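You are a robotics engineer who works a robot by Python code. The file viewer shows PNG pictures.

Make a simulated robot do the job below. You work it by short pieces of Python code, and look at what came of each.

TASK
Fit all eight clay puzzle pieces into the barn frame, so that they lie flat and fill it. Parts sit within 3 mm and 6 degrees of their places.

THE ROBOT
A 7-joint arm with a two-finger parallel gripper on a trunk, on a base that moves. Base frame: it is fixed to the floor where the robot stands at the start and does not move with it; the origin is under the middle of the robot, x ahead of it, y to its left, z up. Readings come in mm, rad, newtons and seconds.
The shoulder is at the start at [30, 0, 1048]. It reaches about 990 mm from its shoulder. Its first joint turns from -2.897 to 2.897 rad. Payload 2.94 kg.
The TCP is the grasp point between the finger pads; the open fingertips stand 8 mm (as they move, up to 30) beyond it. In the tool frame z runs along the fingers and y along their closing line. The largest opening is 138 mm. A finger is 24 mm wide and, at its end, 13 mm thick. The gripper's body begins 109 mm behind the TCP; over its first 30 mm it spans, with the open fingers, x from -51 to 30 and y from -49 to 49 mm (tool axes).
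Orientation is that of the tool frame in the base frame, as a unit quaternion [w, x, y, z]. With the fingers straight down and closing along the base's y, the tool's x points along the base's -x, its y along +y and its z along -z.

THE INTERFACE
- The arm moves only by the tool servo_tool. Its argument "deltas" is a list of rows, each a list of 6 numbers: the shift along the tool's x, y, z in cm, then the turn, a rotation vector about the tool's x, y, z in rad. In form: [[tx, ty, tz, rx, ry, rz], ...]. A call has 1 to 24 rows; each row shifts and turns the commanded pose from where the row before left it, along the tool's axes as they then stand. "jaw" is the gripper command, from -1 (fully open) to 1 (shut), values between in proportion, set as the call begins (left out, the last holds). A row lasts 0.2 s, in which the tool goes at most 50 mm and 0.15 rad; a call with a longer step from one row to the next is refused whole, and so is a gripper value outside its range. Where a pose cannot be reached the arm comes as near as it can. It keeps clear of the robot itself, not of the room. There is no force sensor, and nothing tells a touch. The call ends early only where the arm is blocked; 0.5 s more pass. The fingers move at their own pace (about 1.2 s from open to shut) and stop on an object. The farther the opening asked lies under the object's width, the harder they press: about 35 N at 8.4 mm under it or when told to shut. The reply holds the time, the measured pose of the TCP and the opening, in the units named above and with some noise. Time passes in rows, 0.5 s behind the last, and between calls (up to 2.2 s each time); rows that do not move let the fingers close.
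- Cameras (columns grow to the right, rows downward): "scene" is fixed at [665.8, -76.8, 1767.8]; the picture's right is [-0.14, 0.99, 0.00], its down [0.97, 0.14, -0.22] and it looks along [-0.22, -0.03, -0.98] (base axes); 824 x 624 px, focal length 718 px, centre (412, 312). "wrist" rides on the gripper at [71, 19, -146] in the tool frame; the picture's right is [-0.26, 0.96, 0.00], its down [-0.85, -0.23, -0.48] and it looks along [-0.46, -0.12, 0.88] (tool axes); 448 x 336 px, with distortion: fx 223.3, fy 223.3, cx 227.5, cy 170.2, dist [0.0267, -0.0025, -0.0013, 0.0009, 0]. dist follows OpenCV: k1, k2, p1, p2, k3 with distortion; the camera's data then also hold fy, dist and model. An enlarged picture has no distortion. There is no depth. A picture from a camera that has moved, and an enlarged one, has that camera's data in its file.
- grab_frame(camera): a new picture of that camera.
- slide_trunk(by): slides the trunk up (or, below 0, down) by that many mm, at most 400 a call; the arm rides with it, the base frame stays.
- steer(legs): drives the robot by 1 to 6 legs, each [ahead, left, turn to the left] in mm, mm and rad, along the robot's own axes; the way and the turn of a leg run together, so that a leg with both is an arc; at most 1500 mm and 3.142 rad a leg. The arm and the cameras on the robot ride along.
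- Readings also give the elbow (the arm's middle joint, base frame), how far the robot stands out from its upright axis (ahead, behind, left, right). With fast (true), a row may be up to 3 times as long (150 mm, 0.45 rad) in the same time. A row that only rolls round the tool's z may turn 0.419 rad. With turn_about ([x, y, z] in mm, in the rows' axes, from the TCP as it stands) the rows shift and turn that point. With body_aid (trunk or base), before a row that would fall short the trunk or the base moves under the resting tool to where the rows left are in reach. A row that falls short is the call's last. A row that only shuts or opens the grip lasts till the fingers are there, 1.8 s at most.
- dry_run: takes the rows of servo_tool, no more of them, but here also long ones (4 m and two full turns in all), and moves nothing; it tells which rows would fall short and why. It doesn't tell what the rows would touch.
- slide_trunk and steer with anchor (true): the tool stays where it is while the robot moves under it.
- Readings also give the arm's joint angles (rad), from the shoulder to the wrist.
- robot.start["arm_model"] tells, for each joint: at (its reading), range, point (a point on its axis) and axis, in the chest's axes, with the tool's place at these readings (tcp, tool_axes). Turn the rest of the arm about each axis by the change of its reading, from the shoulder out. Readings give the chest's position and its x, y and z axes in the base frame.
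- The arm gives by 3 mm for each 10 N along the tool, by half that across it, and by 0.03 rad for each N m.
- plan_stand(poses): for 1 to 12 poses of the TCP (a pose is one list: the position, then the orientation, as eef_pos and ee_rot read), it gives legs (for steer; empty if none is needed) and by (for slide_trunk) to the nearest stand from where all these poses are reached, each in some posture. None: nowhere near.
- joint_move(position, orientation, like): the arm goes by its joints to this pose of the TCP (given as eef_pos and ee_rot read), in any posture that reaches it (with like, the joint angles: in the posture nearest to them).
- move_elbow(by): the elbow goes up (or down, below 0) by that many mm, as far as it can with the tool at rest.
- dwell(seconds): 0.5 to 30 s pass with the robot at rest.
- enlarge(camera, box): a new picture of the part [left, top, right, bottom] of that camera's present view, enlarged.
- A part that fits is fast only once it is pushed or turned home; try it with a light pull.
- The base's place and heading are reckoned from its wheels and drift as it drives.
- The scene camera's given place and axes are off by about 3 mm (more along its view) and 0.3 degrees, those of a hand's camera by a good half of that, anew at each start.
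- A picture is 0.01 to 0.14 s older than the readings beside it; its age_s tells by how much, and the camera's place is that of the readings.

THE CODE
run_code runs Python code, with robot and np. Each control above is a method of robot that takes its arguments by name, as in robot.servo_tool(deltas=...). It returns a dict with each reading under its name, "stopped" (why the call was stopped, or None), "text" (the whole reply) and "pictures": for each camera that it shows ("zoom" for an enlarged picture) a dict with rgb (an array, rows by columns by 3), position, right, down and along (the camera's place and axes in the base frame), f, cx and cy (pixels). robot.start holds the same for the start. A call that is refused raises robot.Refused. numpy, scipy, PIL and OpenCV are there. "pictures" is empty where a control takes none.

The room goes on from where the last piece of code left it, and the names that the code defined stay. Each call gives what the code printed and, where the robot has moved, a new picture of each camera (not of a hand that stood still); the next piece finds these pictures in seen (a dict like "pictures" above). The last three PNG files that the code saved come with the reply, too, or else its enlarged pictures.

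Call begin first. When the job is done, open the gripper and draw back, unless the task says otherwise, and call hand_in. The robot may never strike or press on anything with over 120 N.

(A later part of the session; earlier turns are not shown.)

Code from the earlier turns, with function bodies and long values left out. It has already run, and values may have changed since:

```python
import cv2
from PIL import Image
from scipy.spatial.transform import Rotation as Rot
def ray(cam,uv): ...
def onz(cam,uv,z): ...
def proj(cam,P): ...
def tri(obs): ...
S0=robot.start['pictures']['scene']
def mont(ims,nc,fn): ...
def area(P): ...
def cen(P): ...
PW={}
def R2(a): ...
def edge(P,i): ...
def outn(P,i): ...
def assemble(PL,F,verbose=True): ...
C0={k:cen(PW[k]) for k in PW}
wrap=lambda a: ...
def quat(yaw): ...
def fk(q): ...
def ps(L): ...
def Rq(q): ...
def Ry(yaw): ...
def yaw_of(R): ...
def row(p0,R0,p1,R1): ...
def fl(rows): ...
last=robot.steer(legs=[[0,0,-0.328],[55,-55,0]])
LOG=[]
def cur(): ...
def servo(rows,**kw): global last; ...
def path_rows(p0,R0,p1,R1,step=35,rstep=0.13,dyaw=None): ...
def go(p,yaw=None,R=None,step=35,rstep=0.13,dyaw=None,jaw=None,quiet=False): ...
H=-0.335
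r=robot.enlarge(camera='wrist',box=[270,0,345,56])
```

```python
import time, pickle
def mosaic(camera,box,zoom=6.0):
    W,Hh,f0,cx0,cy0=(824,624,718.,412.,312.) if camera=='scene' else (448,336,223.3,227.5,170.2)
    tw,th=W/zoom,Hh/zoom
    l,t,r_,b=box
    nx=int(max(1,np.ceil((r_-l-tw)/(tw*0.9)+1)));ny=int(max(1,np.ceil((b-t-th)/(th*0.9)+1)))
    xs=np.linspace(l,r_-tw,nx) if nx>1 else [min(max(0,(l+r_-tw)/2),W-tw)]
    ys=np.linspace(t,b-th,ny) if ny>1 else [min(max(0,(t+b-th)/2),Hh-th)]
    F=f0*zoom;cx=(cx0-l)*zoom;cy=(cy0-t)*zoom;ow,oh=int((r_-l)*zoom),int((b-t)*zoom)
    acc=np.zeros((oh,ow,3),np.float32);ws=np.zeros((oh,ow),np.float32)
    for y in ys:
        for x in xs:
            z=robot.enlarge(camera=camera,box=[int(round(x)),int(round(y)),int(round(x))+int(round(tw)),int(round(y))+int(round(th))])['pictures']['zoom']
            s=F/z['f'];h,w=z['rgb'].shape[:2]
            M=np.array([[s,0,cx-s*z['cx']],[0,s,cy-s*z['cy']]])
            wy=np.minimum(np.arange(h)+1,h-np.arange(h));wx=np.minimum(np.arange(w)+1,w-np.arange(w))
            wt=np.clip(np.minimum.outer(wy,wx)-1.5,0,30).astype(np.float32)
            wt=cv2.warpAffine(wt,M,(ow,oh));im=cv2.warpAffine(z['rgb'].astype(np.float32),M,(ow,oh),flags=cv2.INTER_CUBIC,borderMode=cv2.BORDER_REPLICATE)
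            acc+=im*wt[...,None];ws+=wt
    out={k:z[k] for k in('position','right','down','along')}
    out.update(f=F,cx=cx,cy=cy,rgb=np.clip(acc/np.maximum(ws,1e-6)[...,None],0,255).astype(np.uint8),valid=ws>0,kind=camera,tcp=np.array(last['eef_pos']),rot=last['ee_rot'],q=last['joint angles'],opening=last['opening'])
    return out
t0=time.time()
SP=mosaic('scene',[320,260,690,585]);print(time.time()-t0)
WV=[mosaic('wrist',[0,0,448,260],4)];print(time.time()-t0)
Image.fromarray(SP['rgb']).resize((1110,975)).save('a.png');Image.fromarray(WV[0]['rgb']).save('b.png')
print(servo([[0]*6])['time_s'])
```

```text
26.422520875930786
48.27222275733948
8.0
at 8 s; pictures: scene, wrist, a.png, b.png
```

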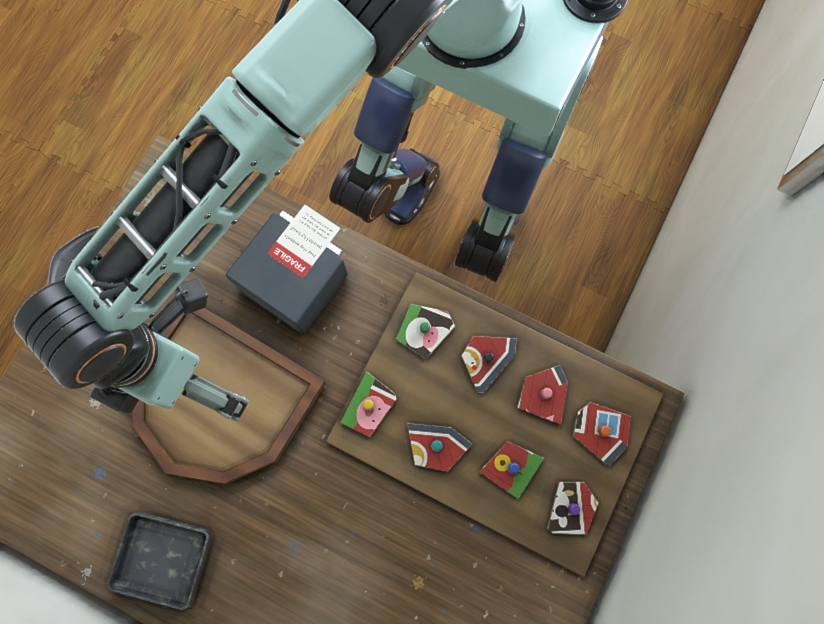

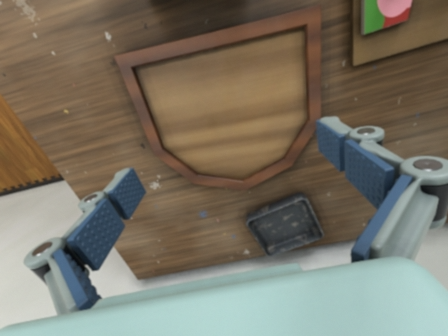

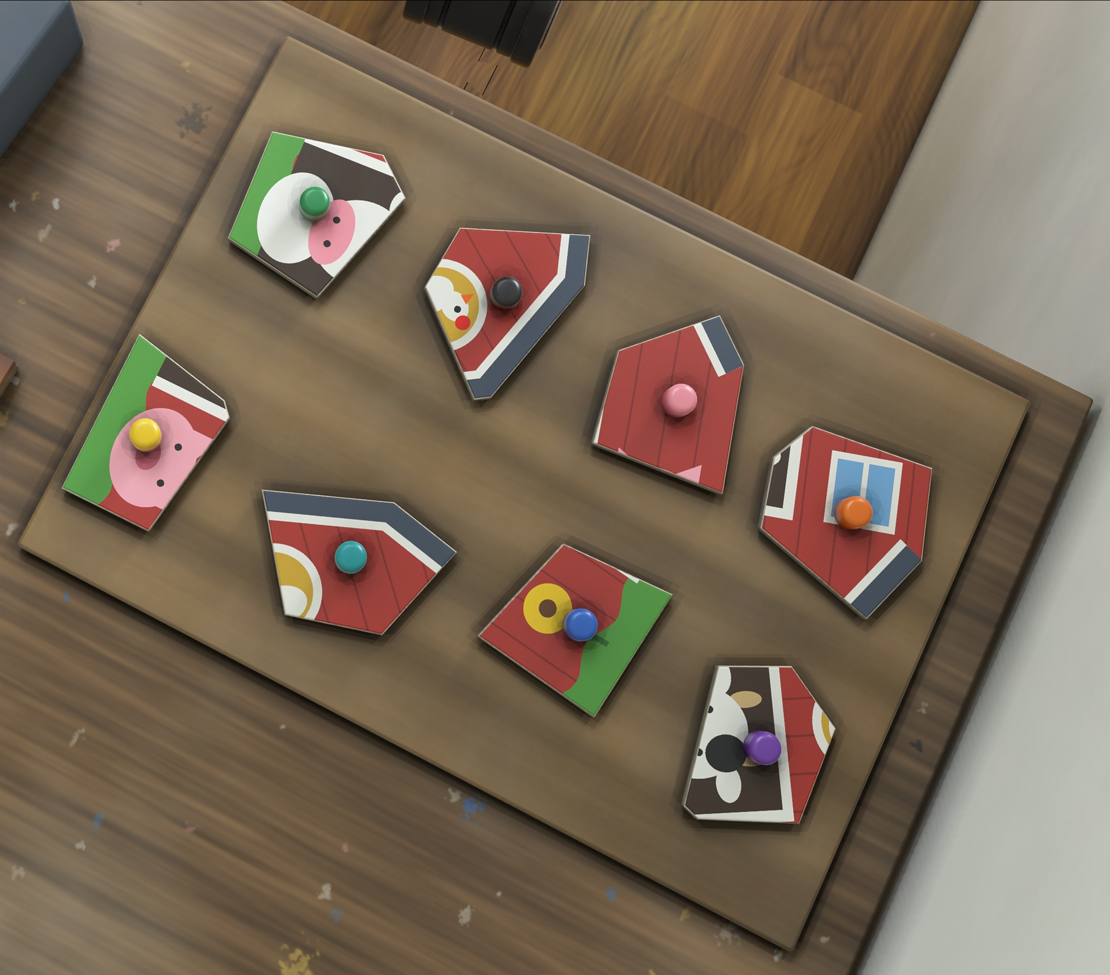

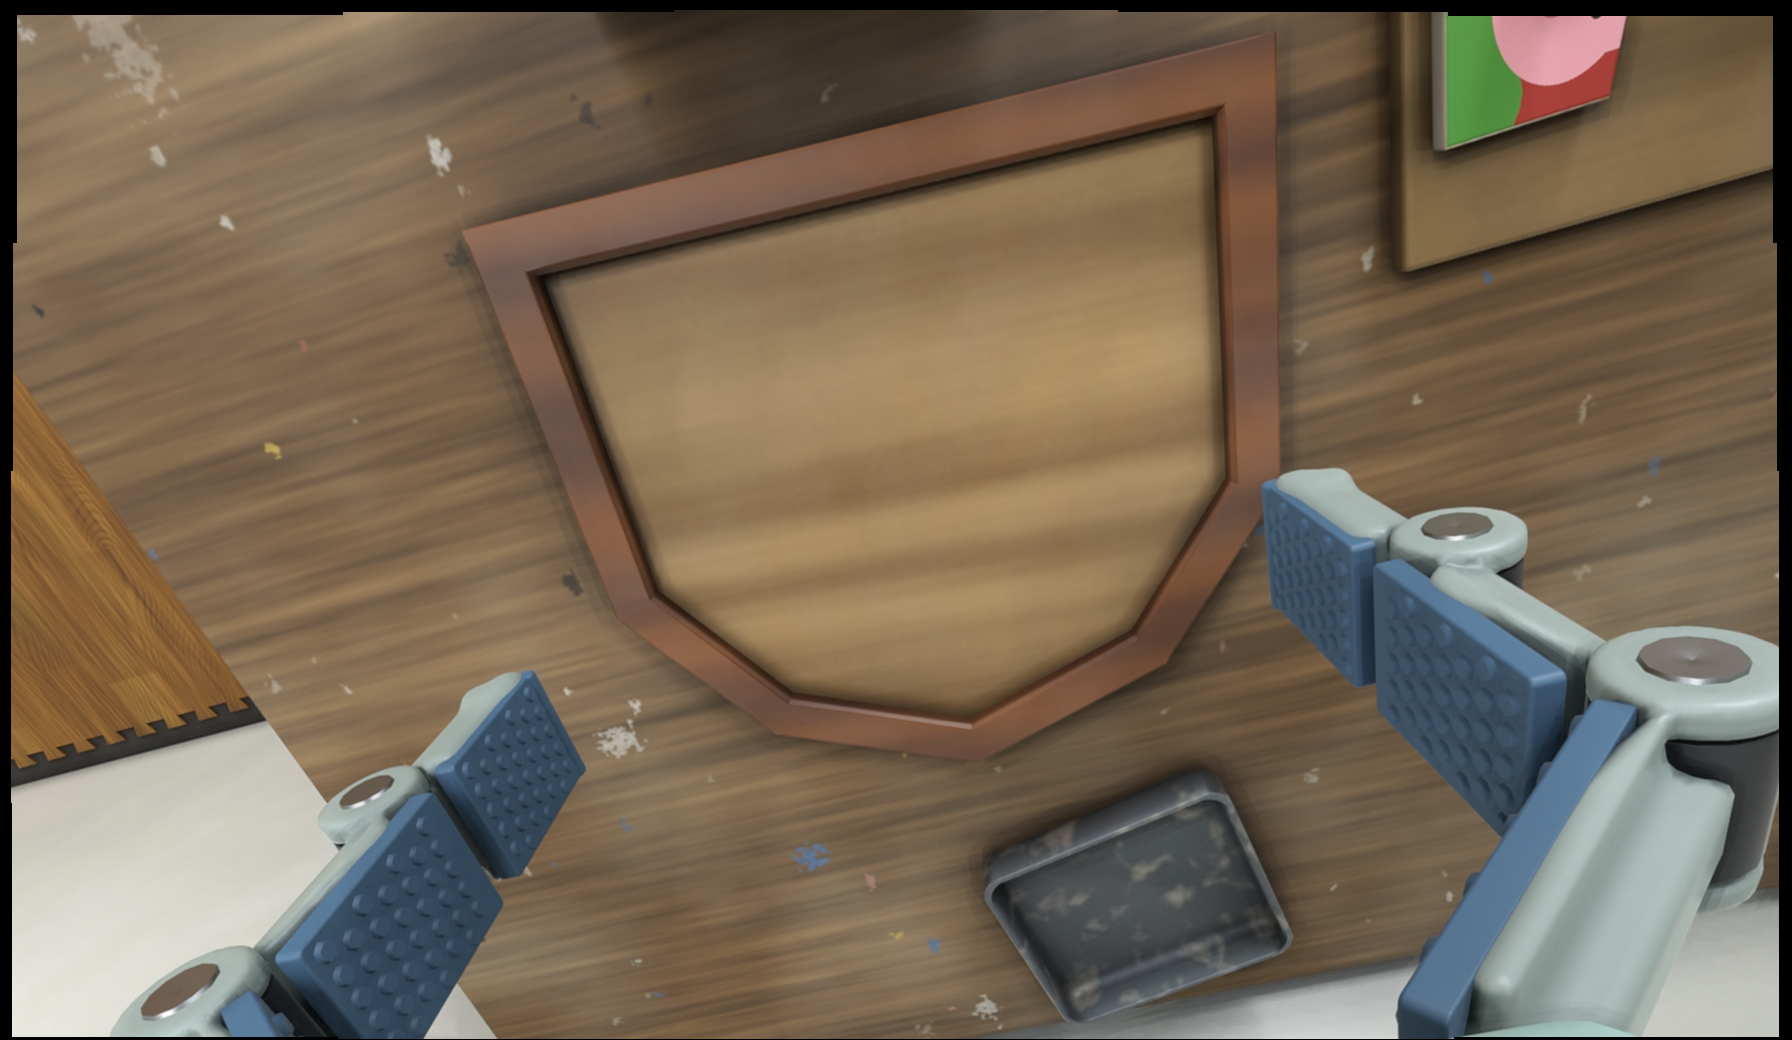

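```python
U=np.array([0.947,-0.322,0]);Vv=np.array([0.322,0.947,0])
print('wall v',onz(S0,[(607,349),(762,0)],0)@Vv)
def settle(n=2):
    for i in range(n): servo([[0]*6])
def goc(p,yaw=None,R=None,tol=0.25,quiet=False,**kw):
    R1=R if R is not None else Ry(yaw)
    r=go(p,R=R1,quiet=True,**kw)
    if r['stopped']: return r
    settle(2)
    for i in range(3):
        p1,Rm=cur()
        if np.linalg.norm(p1-p)<tol and (Rm*R1.inv()).magnitude()<0.003: break
        if np.linalg.norm(p1-p)>8: print('far off');break
        go(p,R=R1,quiet=True);settle(2)
    p1,Rm=cur()
    if not quiet: print('at',p1,'err',p1-p,'rot err deg',np.degrees((Rm*R1.inv()).as_rotvec()),'open',last['opening'],'q',last['joint angles'])
    return last
goc([590,-340,915],H+1.5);WV.append(mosaic('wrist',[0,0,448,260],4))
goc([590,-340,915],H,dyaw=-1.5)
goc([590,-340,915],H-1.5);WV.append(mosaic('wrist',[0,0,448,260],4))
goc([590,-340,915],H-2.9);WV.append(mosaic('wrist',[0,0,448,260],4))
mont([cv2.resize(w['rgb'],None,fx=0.5,fy=0.5,interpolation=cv2.INTER_AREA) for w in WV],2,'a.png')
```

```text
wall v [437.96 426.58]
at [ 590.7 -338.4  914.9] err [ 0.7  1.6 -0.1] rot err deg [-0.1  -0.06  0.25] open 137.9 q [0.03, 0.698, -0.152, 1.316, 0.105, 1.134, -1.693]
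at [ 588.6 -340.8  914.1] err [-1.4 -0.8 -0.9] rot err deg [-0.04 -0.23 -0.03] open 137.9 q [-0.159, 0.733, -0.471, 1.319, 0.339, 1.164, -0.339]
at [ 591.3 -340.6  917.1] err [ 1.3 -0.6  2.1] rot err deg [-0.07  0.09 -0.14] open 137.9 q [-0.321, 0.826, -0.782, 1.299, 0.578, 1.243, 1.028]
at [ 591.  -339.2  913.8] err [ 1.   0.8 -1.2] rot err deg [-0.35 -0.1   0.31] open 137.9 q [-0.449, 0.941, -1.058, 1.316, 0.806, 1.326, 2.297]
at 35 s; pictures: scene, wrist, a.png
```

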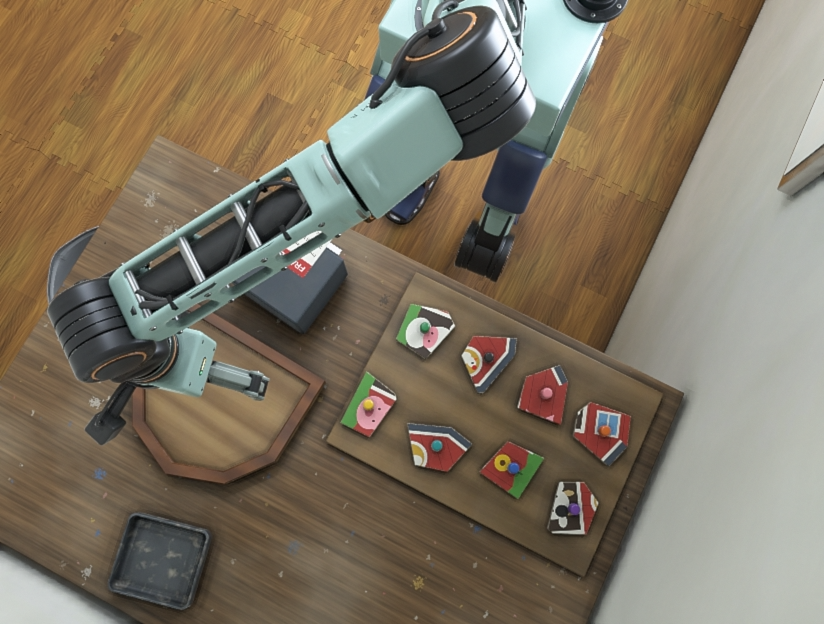

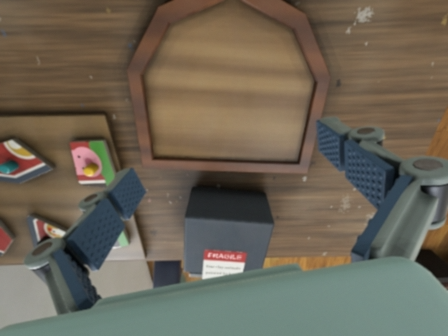

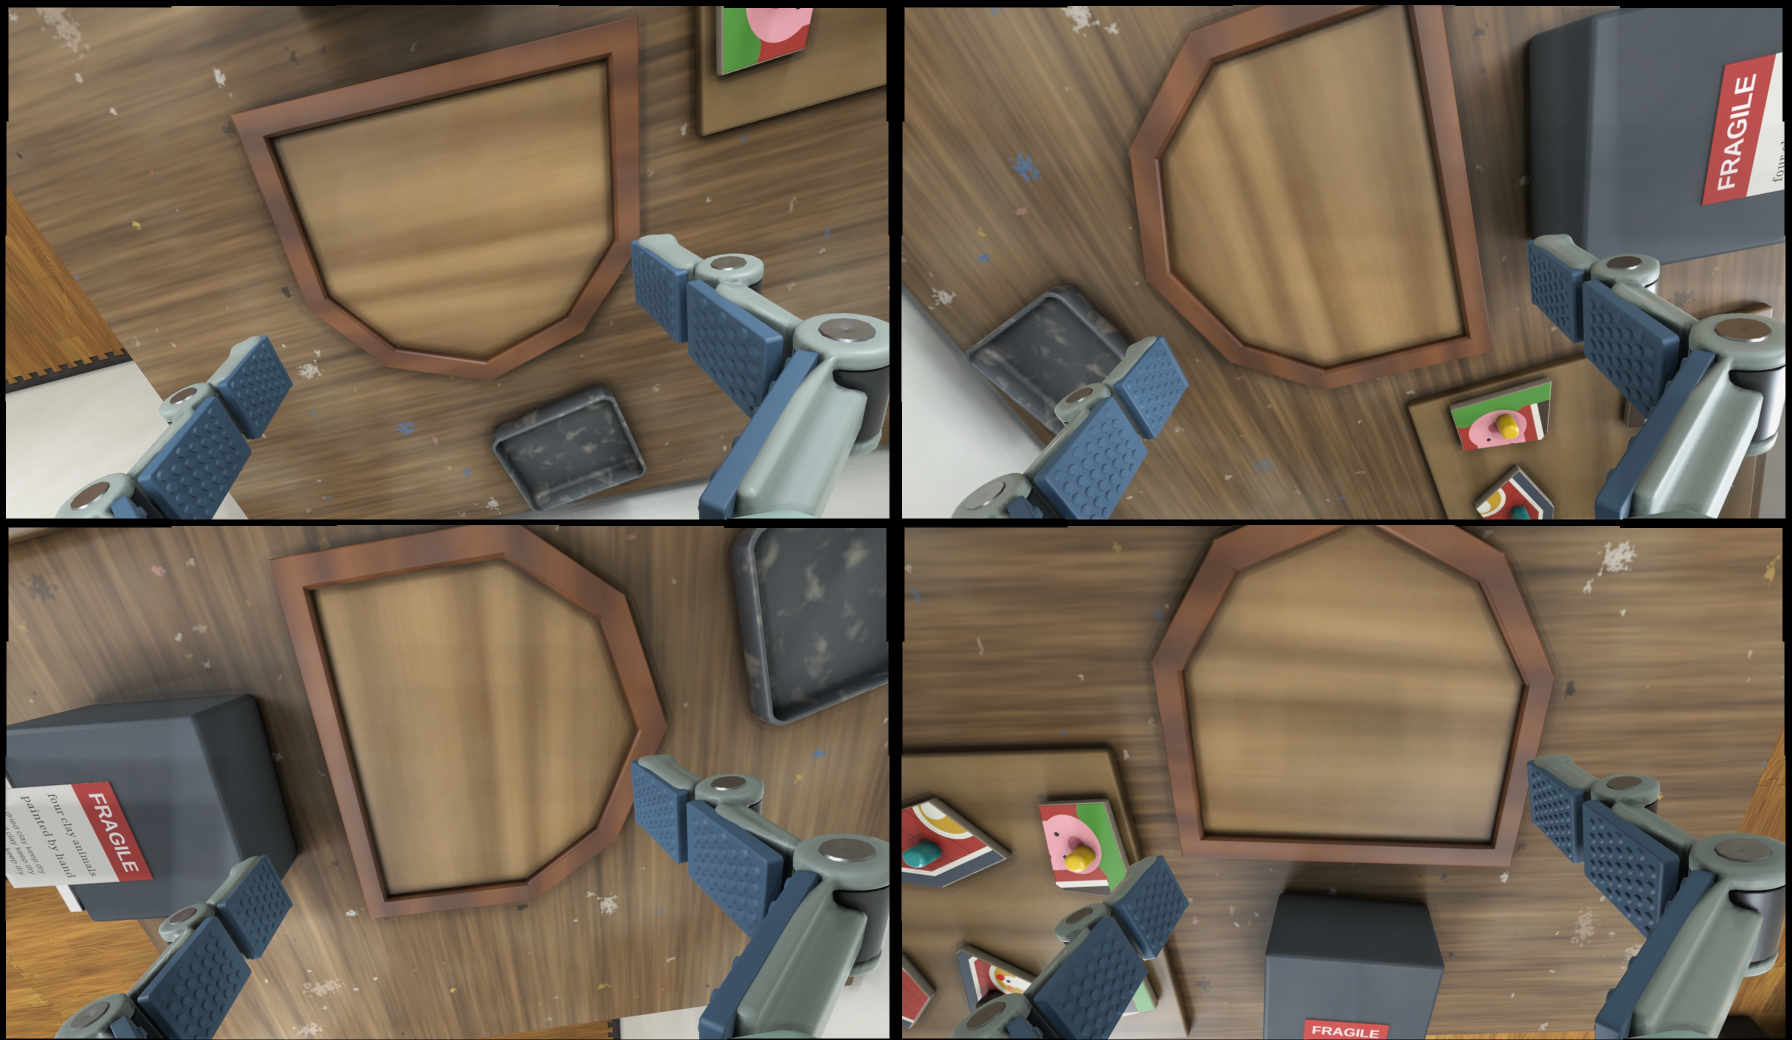

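```python
for l in LOG[7:]:
    R=Rq(l['ee_rot']);y=yaw_of(R)
    print(l['time_s'],np.array(l['eef_pos'])-[590,-340,915],round(y-H,4),np.degrees((R*Ry(y).inv()).as_rotvec()),l['joint angles'],l['chest position'])
```

```text
8.0 [  7.9 -12.3  12.7] 0.0014 [0. 0. 0.] [-0.131, 0.763, -0.473, 1.229, 0.34, 1.227, -0.342] [33.6, -70.5, 1047.4]
10.8 [ 0.7 -2.1  2.4] 1.4999 [-0.16  0.03 -0.  ] [0.031, 0.7, -0.154, 1.307, 0.106, 1.141, -1.691] [33.0, -68.9, 1048.9]
11.1 [ 1.  -2.2  2.2] 1.4955 [-0.16  0.03 -0.  ] [0.031, 0.7, -0.154, 1.307, 0.108, 1.141, -1.689] [33.0, -68.9, 1048.9]
11.4 [ 1.  -2.1  2.2] 1.4955 [-0.16  0.03 -0.  ] [0.031, 0.7, -0.154, 1.307, 0.108, 1.141, -1.689] [33.0, -68.9, 1048.9]
11.9 [-0.7  0.3 -1.9] 1.5044 [-0.1  -0.06 -0.  ] [0.03, 0.696, -0.152, 1.319, 0.106, 1.131, -1.695] [33.0, -68.9, 1048.9]
12.2 [-0.8  0.3 -1.8] 1.5044 [-0.1  -0.06 -0.  ] [0.03, 0.696, -0.152, 1.319, 0.106, 1.131, -1.695] [33.0, -68.9, 1048.9]
12.5 [-0.8  0.3 -1.8] 1.5044 [-0.1  -0.06 -0.  ] [0.03, 0.696, -0.152, 1.319, 0.106, 1.133, -1.695] [33.0, -68.9, 1048.9]
13.2 [ 0.5 -1.   1.5] 1.4955 [ 0.35  0.09 -0.  ] [0.035, 0.702, -0.15, 1.304, 0.113, 1.147, -1.691] [33.0, -68.9, 1048.9]
13.4 [ 0.5 -1.1  1.4] 1.4955 [ 0.51  0.06 -0.  ] [0.037, 0.702, -0.15, 1.304, 0.113, 1.147, -1.691] [33.0, -68.9, 1048.9]
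13.7 [ 0.5 -1.1  1.3] 1.4955 [ 0.45  0.16 -0.  ] [0.035, 0.702, -0.15, 1.304, 0.113, 1.147, -1.691] [33.0, -68.9, 1048.9]
14.2 [ 0.9  1.9 -0.3] 1.5044 [-0.1  -0.06 -0.  ] [0.03, 0.698, -0.152, 1.316, 0.105, 1.134, -1.693] [33.0, -68.8, 1048.9]
14.4 [ 0.8  1.6 -0.2] 1.5044 [-0.1  -0.06 -0.  ] [0.03, 0.698, -0.152, 1.316, 0.105, 1.134, -1.693] [33.0, -68.9, 1048.9]
14.7 [ 0.7  1.6 -0.1] 1.5044 [-0.1  -0.06 -0.  ] [0.03, 0.698, -0.152, 1.316, 0.105, 1.134, -1.693] [33.0, -68.9, 1048.9]
17.7 [-1.9 -0.7  0.2] -0.0006 [-0.15 -0.21  0.  ] [-0.161, 0.731, -0.473, 1.323, 0.339, 1.161, -0.337] [33.1, -69.9, 1047.1]
18.1 [-1.9 -0.6  0.3] -0.0025 [-0.06 -0.34 -0.  ] [-0.161, 0.731, -0.473, 1.323, 0.339, 1.161, -0.337] [33.0, -69.9, 1047.1]
18.4 [-1.8 -0.6  0.2] -0.0006 [-0.15 -0.21  0.  ] [-0.161, 0.733, -0.473, 1.321, 0.339, 1.161, -0.337] [33.0, -69.9, 1047.1]
19.1 [ 0.6  1.1 -1. ] -0.0006 [-0.15 -0.21  0.  ] [-0.162, 0.735, -0.471, 1.319, 0.339, 1.161, -0.335] [33.1, -69.9, 1047.1]
19.3 [ 0.6  1.1 -1. ] -0.0006 [-0.15 -0.21  0.  ] [-0.162, 0.735, -0.471, 1.319, 0.339, 1.161, -0.335] [33.0, -69.9, 1047.1]
19.6 [ 0.5  1.  -1. ] -0.0006 [-0.15 -0.21  0.  ] [-0.162, 0.735, -0.471, 1.319, 0.34, 1.161, -0.335] [33.0, -69.9, 1047.1]
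20.3 [ 1.2  0.5 -0.5] -0.0025 [0.4  0.28 0.  ] [-0.155, 0.744, -0.469, 1.299, 0.34, 1.183, -0.335] [33.0, -69.9, 1047.1]
20.5 [ 1.3  0.6 -0.5] -0.0006 [0.4  0.28 0.  ] [-0.155, 0.744, -0.469, 1.3, 0.339, 1.183, -0.335] [33.1, -69.9, 1047.1]
20.8 [ 1.3  0.6 -0.5] -0.0006 [0.4  0.28 0.  ] [-0.155, 0.744, -0.469, 1.3, 0.339, 1.183, -0.335] [33.0, -69.9, 1047.1]
21.3 [-1.4 -0.4 -1.1] -0.0006 [-0.09  0.13 -0.  ] [-0.161, 0.738, -0.473, 1.309, 0.335, 1.175, -0.333] [33.0, -69.9, 1047.1]
21.8 [-1.3 -0.7 -1.1] -0.0006 [-0.04 -0.23 -0.  ] [-0.159, 0.733, -0.471, 1.319, 0.339, 1.162, -0.339] [33.1, -69.9, 1047.1]
22.1 [-1.4 -0.8 -0.9] -0.0006 [-0.04 -0.23 -0.  ] [-0.159, 0.733, -0.471, 1.319, 0.339, 1.164, -0.339] [33.1, -69.9, 1047.1]
25.0 [0.3 0.1 0.9] -1.5024 [-0.21  0.27  0.  ] [-0.326, 0.826, -0.784, 1.304, 0.576, 1.243, 1.026] [34.5, -69.4, 1048.9]
25.2 [ 0.1 -0.1  1. ] -1.4996 [-0.12  0.34  0.  ] [-0.326, 0.826, -0.784, 1.304, 0.574, 1.243, 1.025] [34.5, -69.4, 1048.9]
25.5 [ 0.  -0.1  1. ] -1.498 [-0.12  0.34  0.  ] [-0.326, 0.826, -0.784, 1.304, 0.574, 1.243, 1.025] [34.4, -69.4, 1048.9]
26.1 [-0.3  1.   0.7] -1.4996 [-0.04 -0.32  0.  ] [-0.326, 0.82, -0.782, 1.316, 0.579, 1.23, 1.019] [34.3, -69.4, 1048.9]
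26.3 [-0.1  1.1  0.6] -1.4968 [-0.04 -0.32  0.  ] [-0.326, 0.82, -0.782, 1.316, 0.579, 1.23, 1.018] [34.4, -69.4, 1048.9]
26.6 [-0.1  1.1  0.7] -1.4968 [-0.04 -0.32  0.  ] [-0.326, 0.82, -0.782, 1.316, 0.579, 1.23, 1.018] [34.4, -69.4, 1048.9]
27.3 [-1.1 -0.6 -1.8] -1.504 [-0.07  0.09  0.  ] [-0.325, 0.826, -0.782, 1.309, 0.578, 1.237, 1.026] [34.4, -69.4, 1048.9]
27.5 [-0.8 -0.2 -1.9] -1.5024 [-0.07  0.09  0.  ] [-0.325, 0.826, -0.782, 1.309, 0.578, 1.236, 1.026] [34.5, -69.4, 1048.9]
27.8 [-0.8 -0.2 -1.8] -1.5024 [-0.07  0.09  0.  ] [-0.325, 0.826, -0.782, 1.309, 0.578, 1.236, 1.026] [34.4, -69.4, 1048.9]
28.3 [ 1.5 -0.7  2.2] -1.5024 [-0.07  0.09  0.  ] [-0.321, 0.827, -0.782, 1.299, 0.578, 1.243, 1.028] [34.4, -69.4, 1048.9]
28.6 [ 1.3 -0.7  2.2] -1.5024 [-0.07  0.09  0.  ] [-0.321, 0.827, -0.782, 1.299, 0.578, 1.243, 1.028] [34.4, -69.4, 1048.9]
28.9 [ 1.3 -0.6  2.1] -1.5024 [-0.07  0.09  0.  ] [-0.321, 0.826, -0.782, 1.299, 0.578, 1.243, 1.028] [34.4, -69.4, 1048.9]
31.5 [-0.4  0.5 -0.7] 3.3806 [ 0.11 -0.12 -0.  ] [-0.442, 0.942, -1.054, 1.312, 0.81, 1.333, 2.299] [34.5, -69.4, 1048.9]
31.7 [-0.5  0.5 -0.8] 3.3846 [ 0.11 -0.12 -0.  ] [-0.442, 0.942, -1.054, 1.312, 0.81, 1.333, 2.295] [34.4, -69.4, 1048.9]
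32.0 [-0.4  0.5 -0.8] 3.3866 [ 0.11 -0.12 -0.  ] [-0.442, 0.942, -1.054, 1.311, 0.81, 1.333, 2.293] [34.4, -69.4, 1048.9]
32.5 [-0.4  0.4 -0.6] 3.3806 [ 0.11 -0.01  0.  ] [-0.442, 0.942, -1.056, 1.311, 0.81, 1.335, 2.302] [34.4, -69.4, 1048.9]
32.7 [-0.4  0.5 -0.7] 3.3806 [ 0.11 -0.01  0.  ] [-0.442, 0.942, -1.056, 1.311, 0.812, 1.335, 2.302] [34.4, -69.4, 1048.9]
33.0 [-0.4  0.5 -0.7] 3.3806 [ 0.11 -0.01  0.  ] [-0.442, 0.942, -1.056, 1.311, 0.81, 1.335, 2.302] [34.4, -69.4, 1048.9]
33.7 [ 0.6 -1.1  0.4] 3.3806 [ 0.11 -0.01  0.  ] [-0.438, 0.944, -1.054, 1.304, 0.81, 1.339, 2.304] [34.4, -69.4, 1048.9]
33.9 [ 0.5 -1.3  0.5] 3.3806 [ 0.11 -0.01  0.  ] [-0.438, 0.944, -1.054, 1.304, 0.81, 1.339, 2.304] [34.5, -69.4, 1048.9]
34.2 [ 0.5 -1.3  0.6] 3.3806 [ 0.11 -0.01  0.  ] [-0.438, 0.944, -1.054, 1.304, 0.81, 1.339, 2.304] [34.4, -69.4, 1048.9]
34.9 [ 1.1  1.  -1.2] 3.3886 [-0.35 -0.1   0.  ] [-0.449, 0.941, -1.058, 1.316, 0.806, 1.326, 2.297] [34.4, -69.5, 1048.9]
35.1 [ 1.   0.9 -1.2] 3.3886 [-0.35 -0.1   0.  ] [-0.449, 0.941, -1.058, 1.316, 0.806, 1.326, 2.297] [34.4, -69.4, 1048.9]
35.4 [ 1.   0.8 -1.2] 3.3886 [-0.35 -0.1   0.  ] [-0.449, 0.941, -1.058, 1.316, 0.806, 1.326, 2.297] [34.4, -69.4, 1048.9]
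at 35 s; pictures: none, as the robot has not moved
```

```python
def gos(p,yaw=None,**kw):
    r=go(p,yaw,**kw);settle(2);return r
gos([590,-340,915],H-1.5,dyaw=1.4)
gos([570,-100,915],H);WV.append(mosaic('wrist',[0,0,448,260],4))
gos([600,60,915],H);WV.append(mosaic('wrist',[0,0,448,260],4))
SF=mosaic('scene',[0,180,370,624])
gos([570,20,915],H+1.4);WV.append(mosaic('wrist',[0,0,448,260],4))
gos([570,-20,915],H);
gos([570,-20,915],H-1.4);WV.append(mosaic('wrist',[0,0,448,260],4))
mont([cv2.resize(w['rgb'],None,fx=0.5,fy=0.5,interpolation=cv2.INTER_AREA) for w in WV[4:]],2,'a.png')
Image.fromarray(SF['rgb'][600:1950,700:2050]).save('b.png')
```

```text
at [ 589.9 -341.   917. ] err [-0.1 -1.   2. ] rot err deg [0.25 0.05 0.02] open 137.9 q [-0.325, 0.824, -0.787, 1.309, 0.583, 1.244, 1.019]
at [568.5 -98.4 913.3] err [-1.5  1.6 -1.7] rot err deg [-0.21  0.15 -0.03] open 137.9 q [-0.674, 0.529, -0.504, 1.677, 0.288, 1.014, 0.073]
at [597.3  60.8 916.9] err [-2.7  0.8  1.9] rot err deg [-0.15 -0.21  0.19] open 137.9 q [-0.881, 0.63, -0.433, 1.482, 0.281, 1.089, 0.391]
at [571.8  18.3 913.8] err [ 1.8 -1.7 -1.2] rot err deg [-0.1  -0.06  0.32] open 137.9 q [-0.632, 0.511, -0.145, 1.635, 0.082, 1.0, -0.944]
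at [570.4 -20.5 913.9] err [ 0.4 -0.5 -1.1] rot err deg [-0.02 -0.11 -0.26] open 137.9 q [-0.787, 0.529, -0.457, 1.66, 0.267, 1.016, 0.25]
at [569.3 -19.7 915.8] err [-0.7  0.3  0.8] rot err deg [ 0.    0.   -0.25] open 137.9 q [-1.018, 0.616, -0.792, 1.662, 0.489, 1.073, 1.484]
at 54 s; pictures: scene, wrist, a.png, b.png
```

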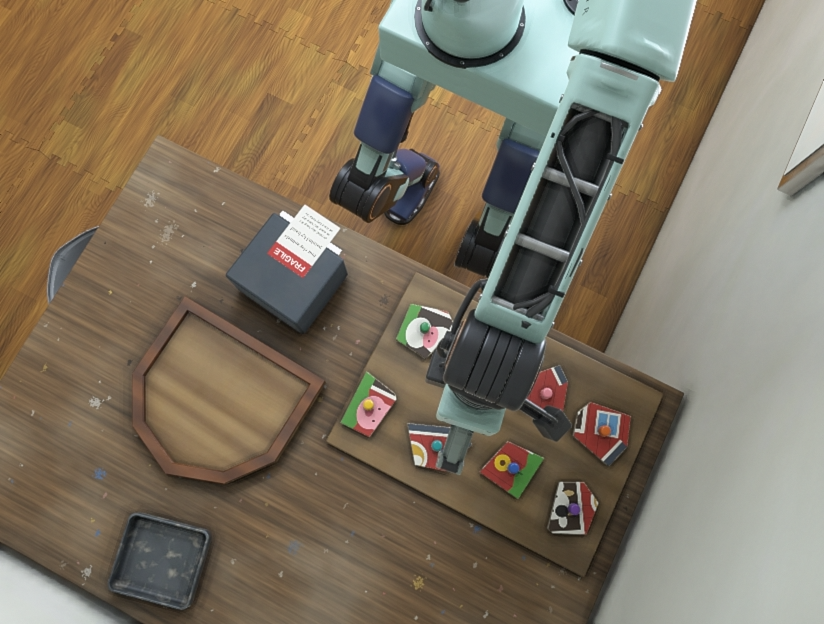

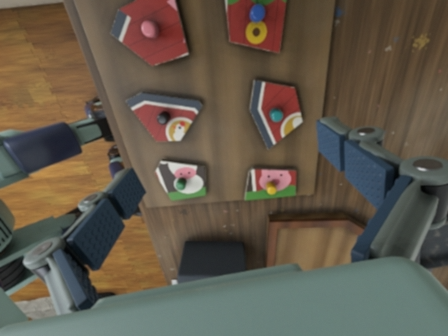

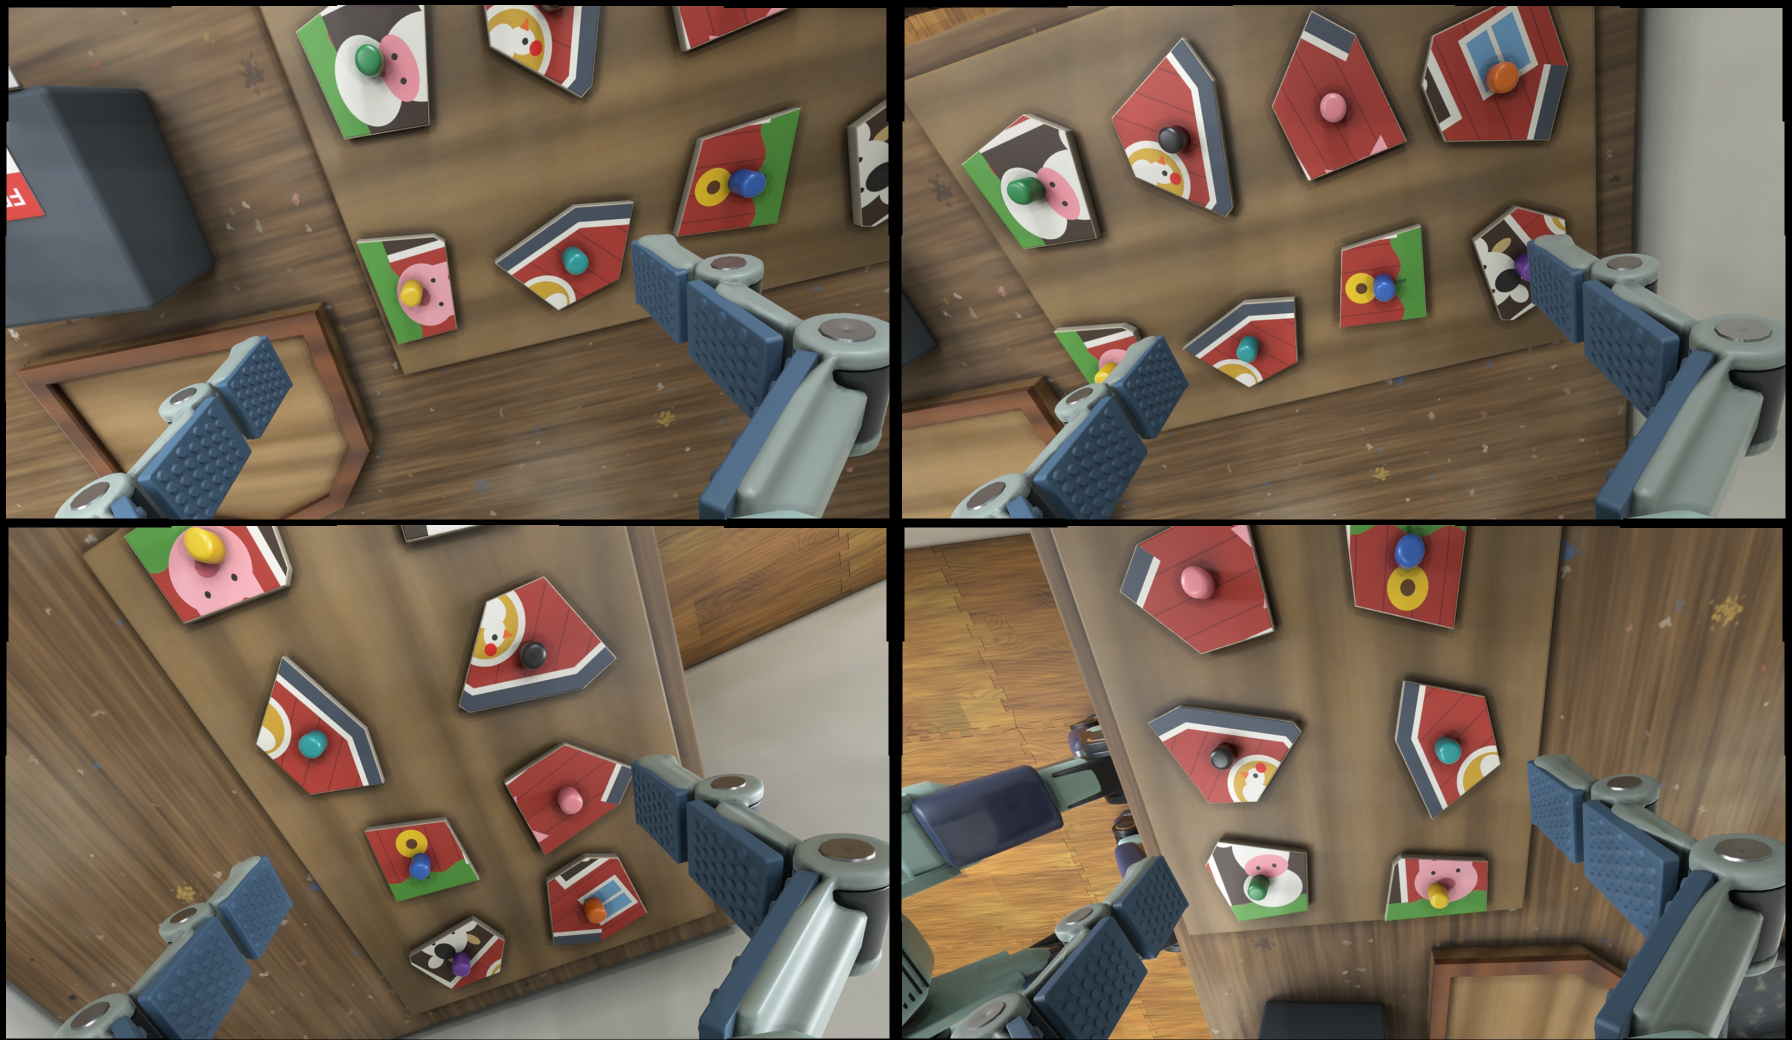

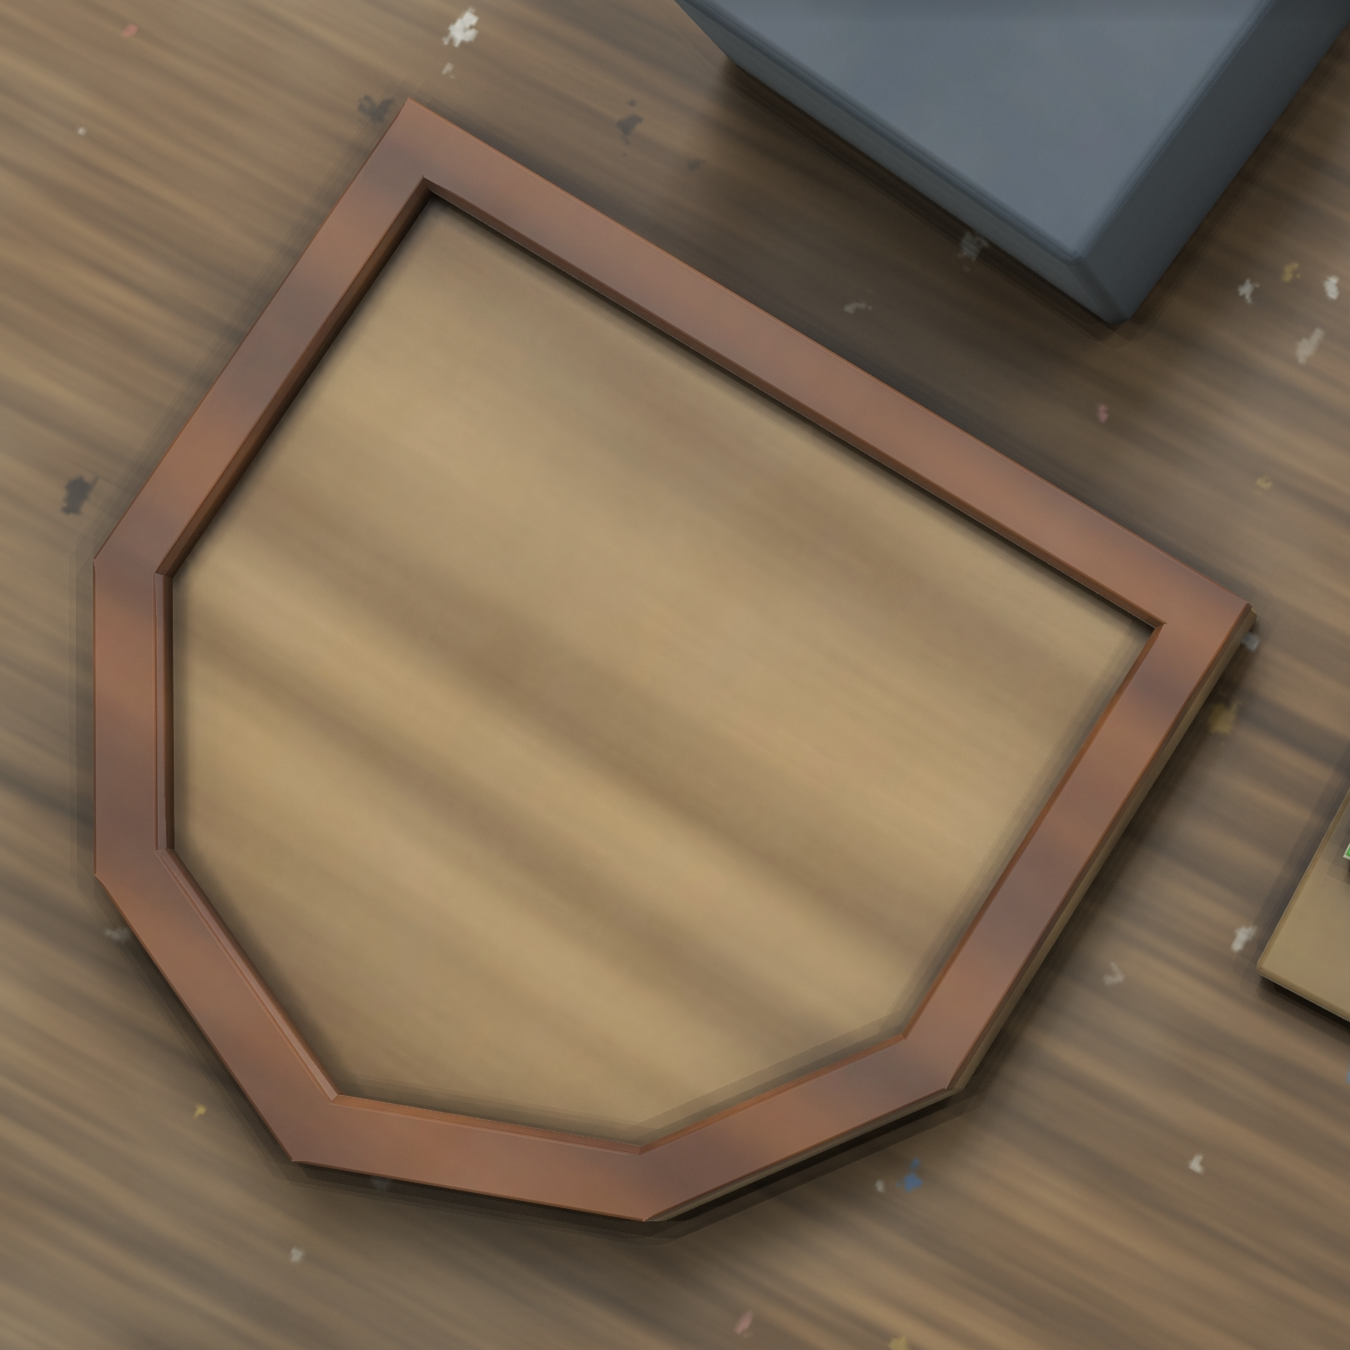

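```python
pickle.dump((SP,SF,WV),open('views.pkl','wb'))
from matplotlib.path import Path as MPath
def inpoly(P,pts):
    P=np.asarray(P,np.float32);return np.array([cv2.pointPolygonTest(P,(float(a),float(b)),True) for a,b in np.atleast_2d(pts)[:,:2]])
```

```text
Traceback (most recent call last):
  File "code16", line 3, in <module>
    from matplotlib.path import Path as MPath
ModuleNotFoundError: No module named 'matplotlib'
at 54 s; pictures: none, as the robot has not moved
```

```python
def inpoly(P,pts):
    P=np.asarray(P,np.float32);return np.array([cv2.pointPolygonTest(P,(float(a),float(b)),True) for a,b in np.atleast_2d(pts)[:,:2]])
def ortho(cam,c,half,z,res=0.25,ang=0.0,img=None):
    # picture rows = +x, cols = +y (like the scene view)
    hx,hy=(half,half) if np.isscalar(half) else half
    nx,ny=int(round(hx/res)),int(round(hy/res))
    src=np.float32([[0,0],[2*ny,0],[2*ny,2*nx],[0,2*nx]])
    xy=np.stack([(src[:,1]-nx)*res,(src[:,0]-ny)*res],1)@R2(ang).T+np.array(c[:2])
    dst=proj(cam,np.c_[xy,np.full(4,z)])
    M=cv2.getPerspectiveTransform(src,np.float32(dst))
    return cv2.warpPerspective(cam['rgb'] if img is None else img,M,(2*ny+1,2*nx+1),flags=cv2.INTER_LINEAR|cv2.WARP_INVERSE_MAP)
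def hp(im,s=10):
    f=im.astype(np.float32);return cv2.GaussianBlur(f,(0,0),1.0)-cv2.GaussianBlur(f,(0,0),s)
excl=[[(220,275),(272,200),(305,200),(352,250),(352,285),(305,340)],[(184,290),(330,381),(280,465),(225,490),(163,478),(128,428),(128,374)],[(413,265),(668,390),(588,582),(320,443)],[(128,505),(220,527),(193,617),(102,594)]]
tablep=[(160,140),(682,396),(590,620),(140,620),(2,545),(2,375)]
FE=[]
for S in (SF,SP):
    g=cv2.cvtColor(S['rgb'],cv2.COLOR_RGB2GRAY)
    e=sum(cv2.cornerMinEigenVal(cv2.GaussianBlur(S['rgb'][...,c].astype(np.float32),(0,0),2),21,3) for c in range(3))
    mx=(e==cv2.dilate(e,np.ones((41,41))))&(e>0.12);ys,xs=np.nonzero(mx)
    for x,y in zip(xs,ys):
        if min(x,y,g.shape[1]-x,g.shape[0]-y)<45: continue
        u=(np.array([x,y])-[S['cx'],S['cy']])/6+[412,312]
        if S is SP and u[0]<362: continue
        if inpoly(tablep,u)[0]>6 and all(inpoly(E,u)[0]<-6 for E in excl):
            FE.append(dict(S=S,uv=np.array([x,y],float),grp='table',h=8))
for k in PW:
    m=np.zeros(SP['rgb'].shape[:2],np.uint8)
    cv2.fillPoly(m,[np.int32(proj(SP,np.c_[PW[k],np.full(len(PW[k]),765)]))],255);m=cv2.erode(m,np.ones((19,19)))
    cv2.circle(m,tuple(np.int32(proj(SP,[*C0[k],775])[0])),75,0,-1)
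    p=cv2.goodFeaturesToTrack(cv2.cvtColor(SP['rgb'],cv2.COLOR_RGB2GRAY),8,0.05,25,mask=m,blockSize=11)
    for x,y in p[:,0]: FE.append(dict(S=SP,uv=np.array([x,y],float),grp=k,h=3.5))
print(len(FE),sum(f['grp']=='table' for f in FE))
for f in FE: f['P']=onz(f['S'],f['uv'],750 if f['grp']=='table' else 765)[0]
a=ortho(SF,(600,-380),250,750,0.6);mont([a]+[ortho(w,(600,-380),250,750,0.6) for w in WV[:3]],2,'a.png')
im=S0['rgb'].copy()
for f in FE: cv2.circle(im,tuple(np.int32(proj(S0,f['P'])[0])),3,(0,255,255),1)
Image.fromarray(im).save('b.png')
```

```text
623 572
at 54 s; pictures: a.png, b.png
```

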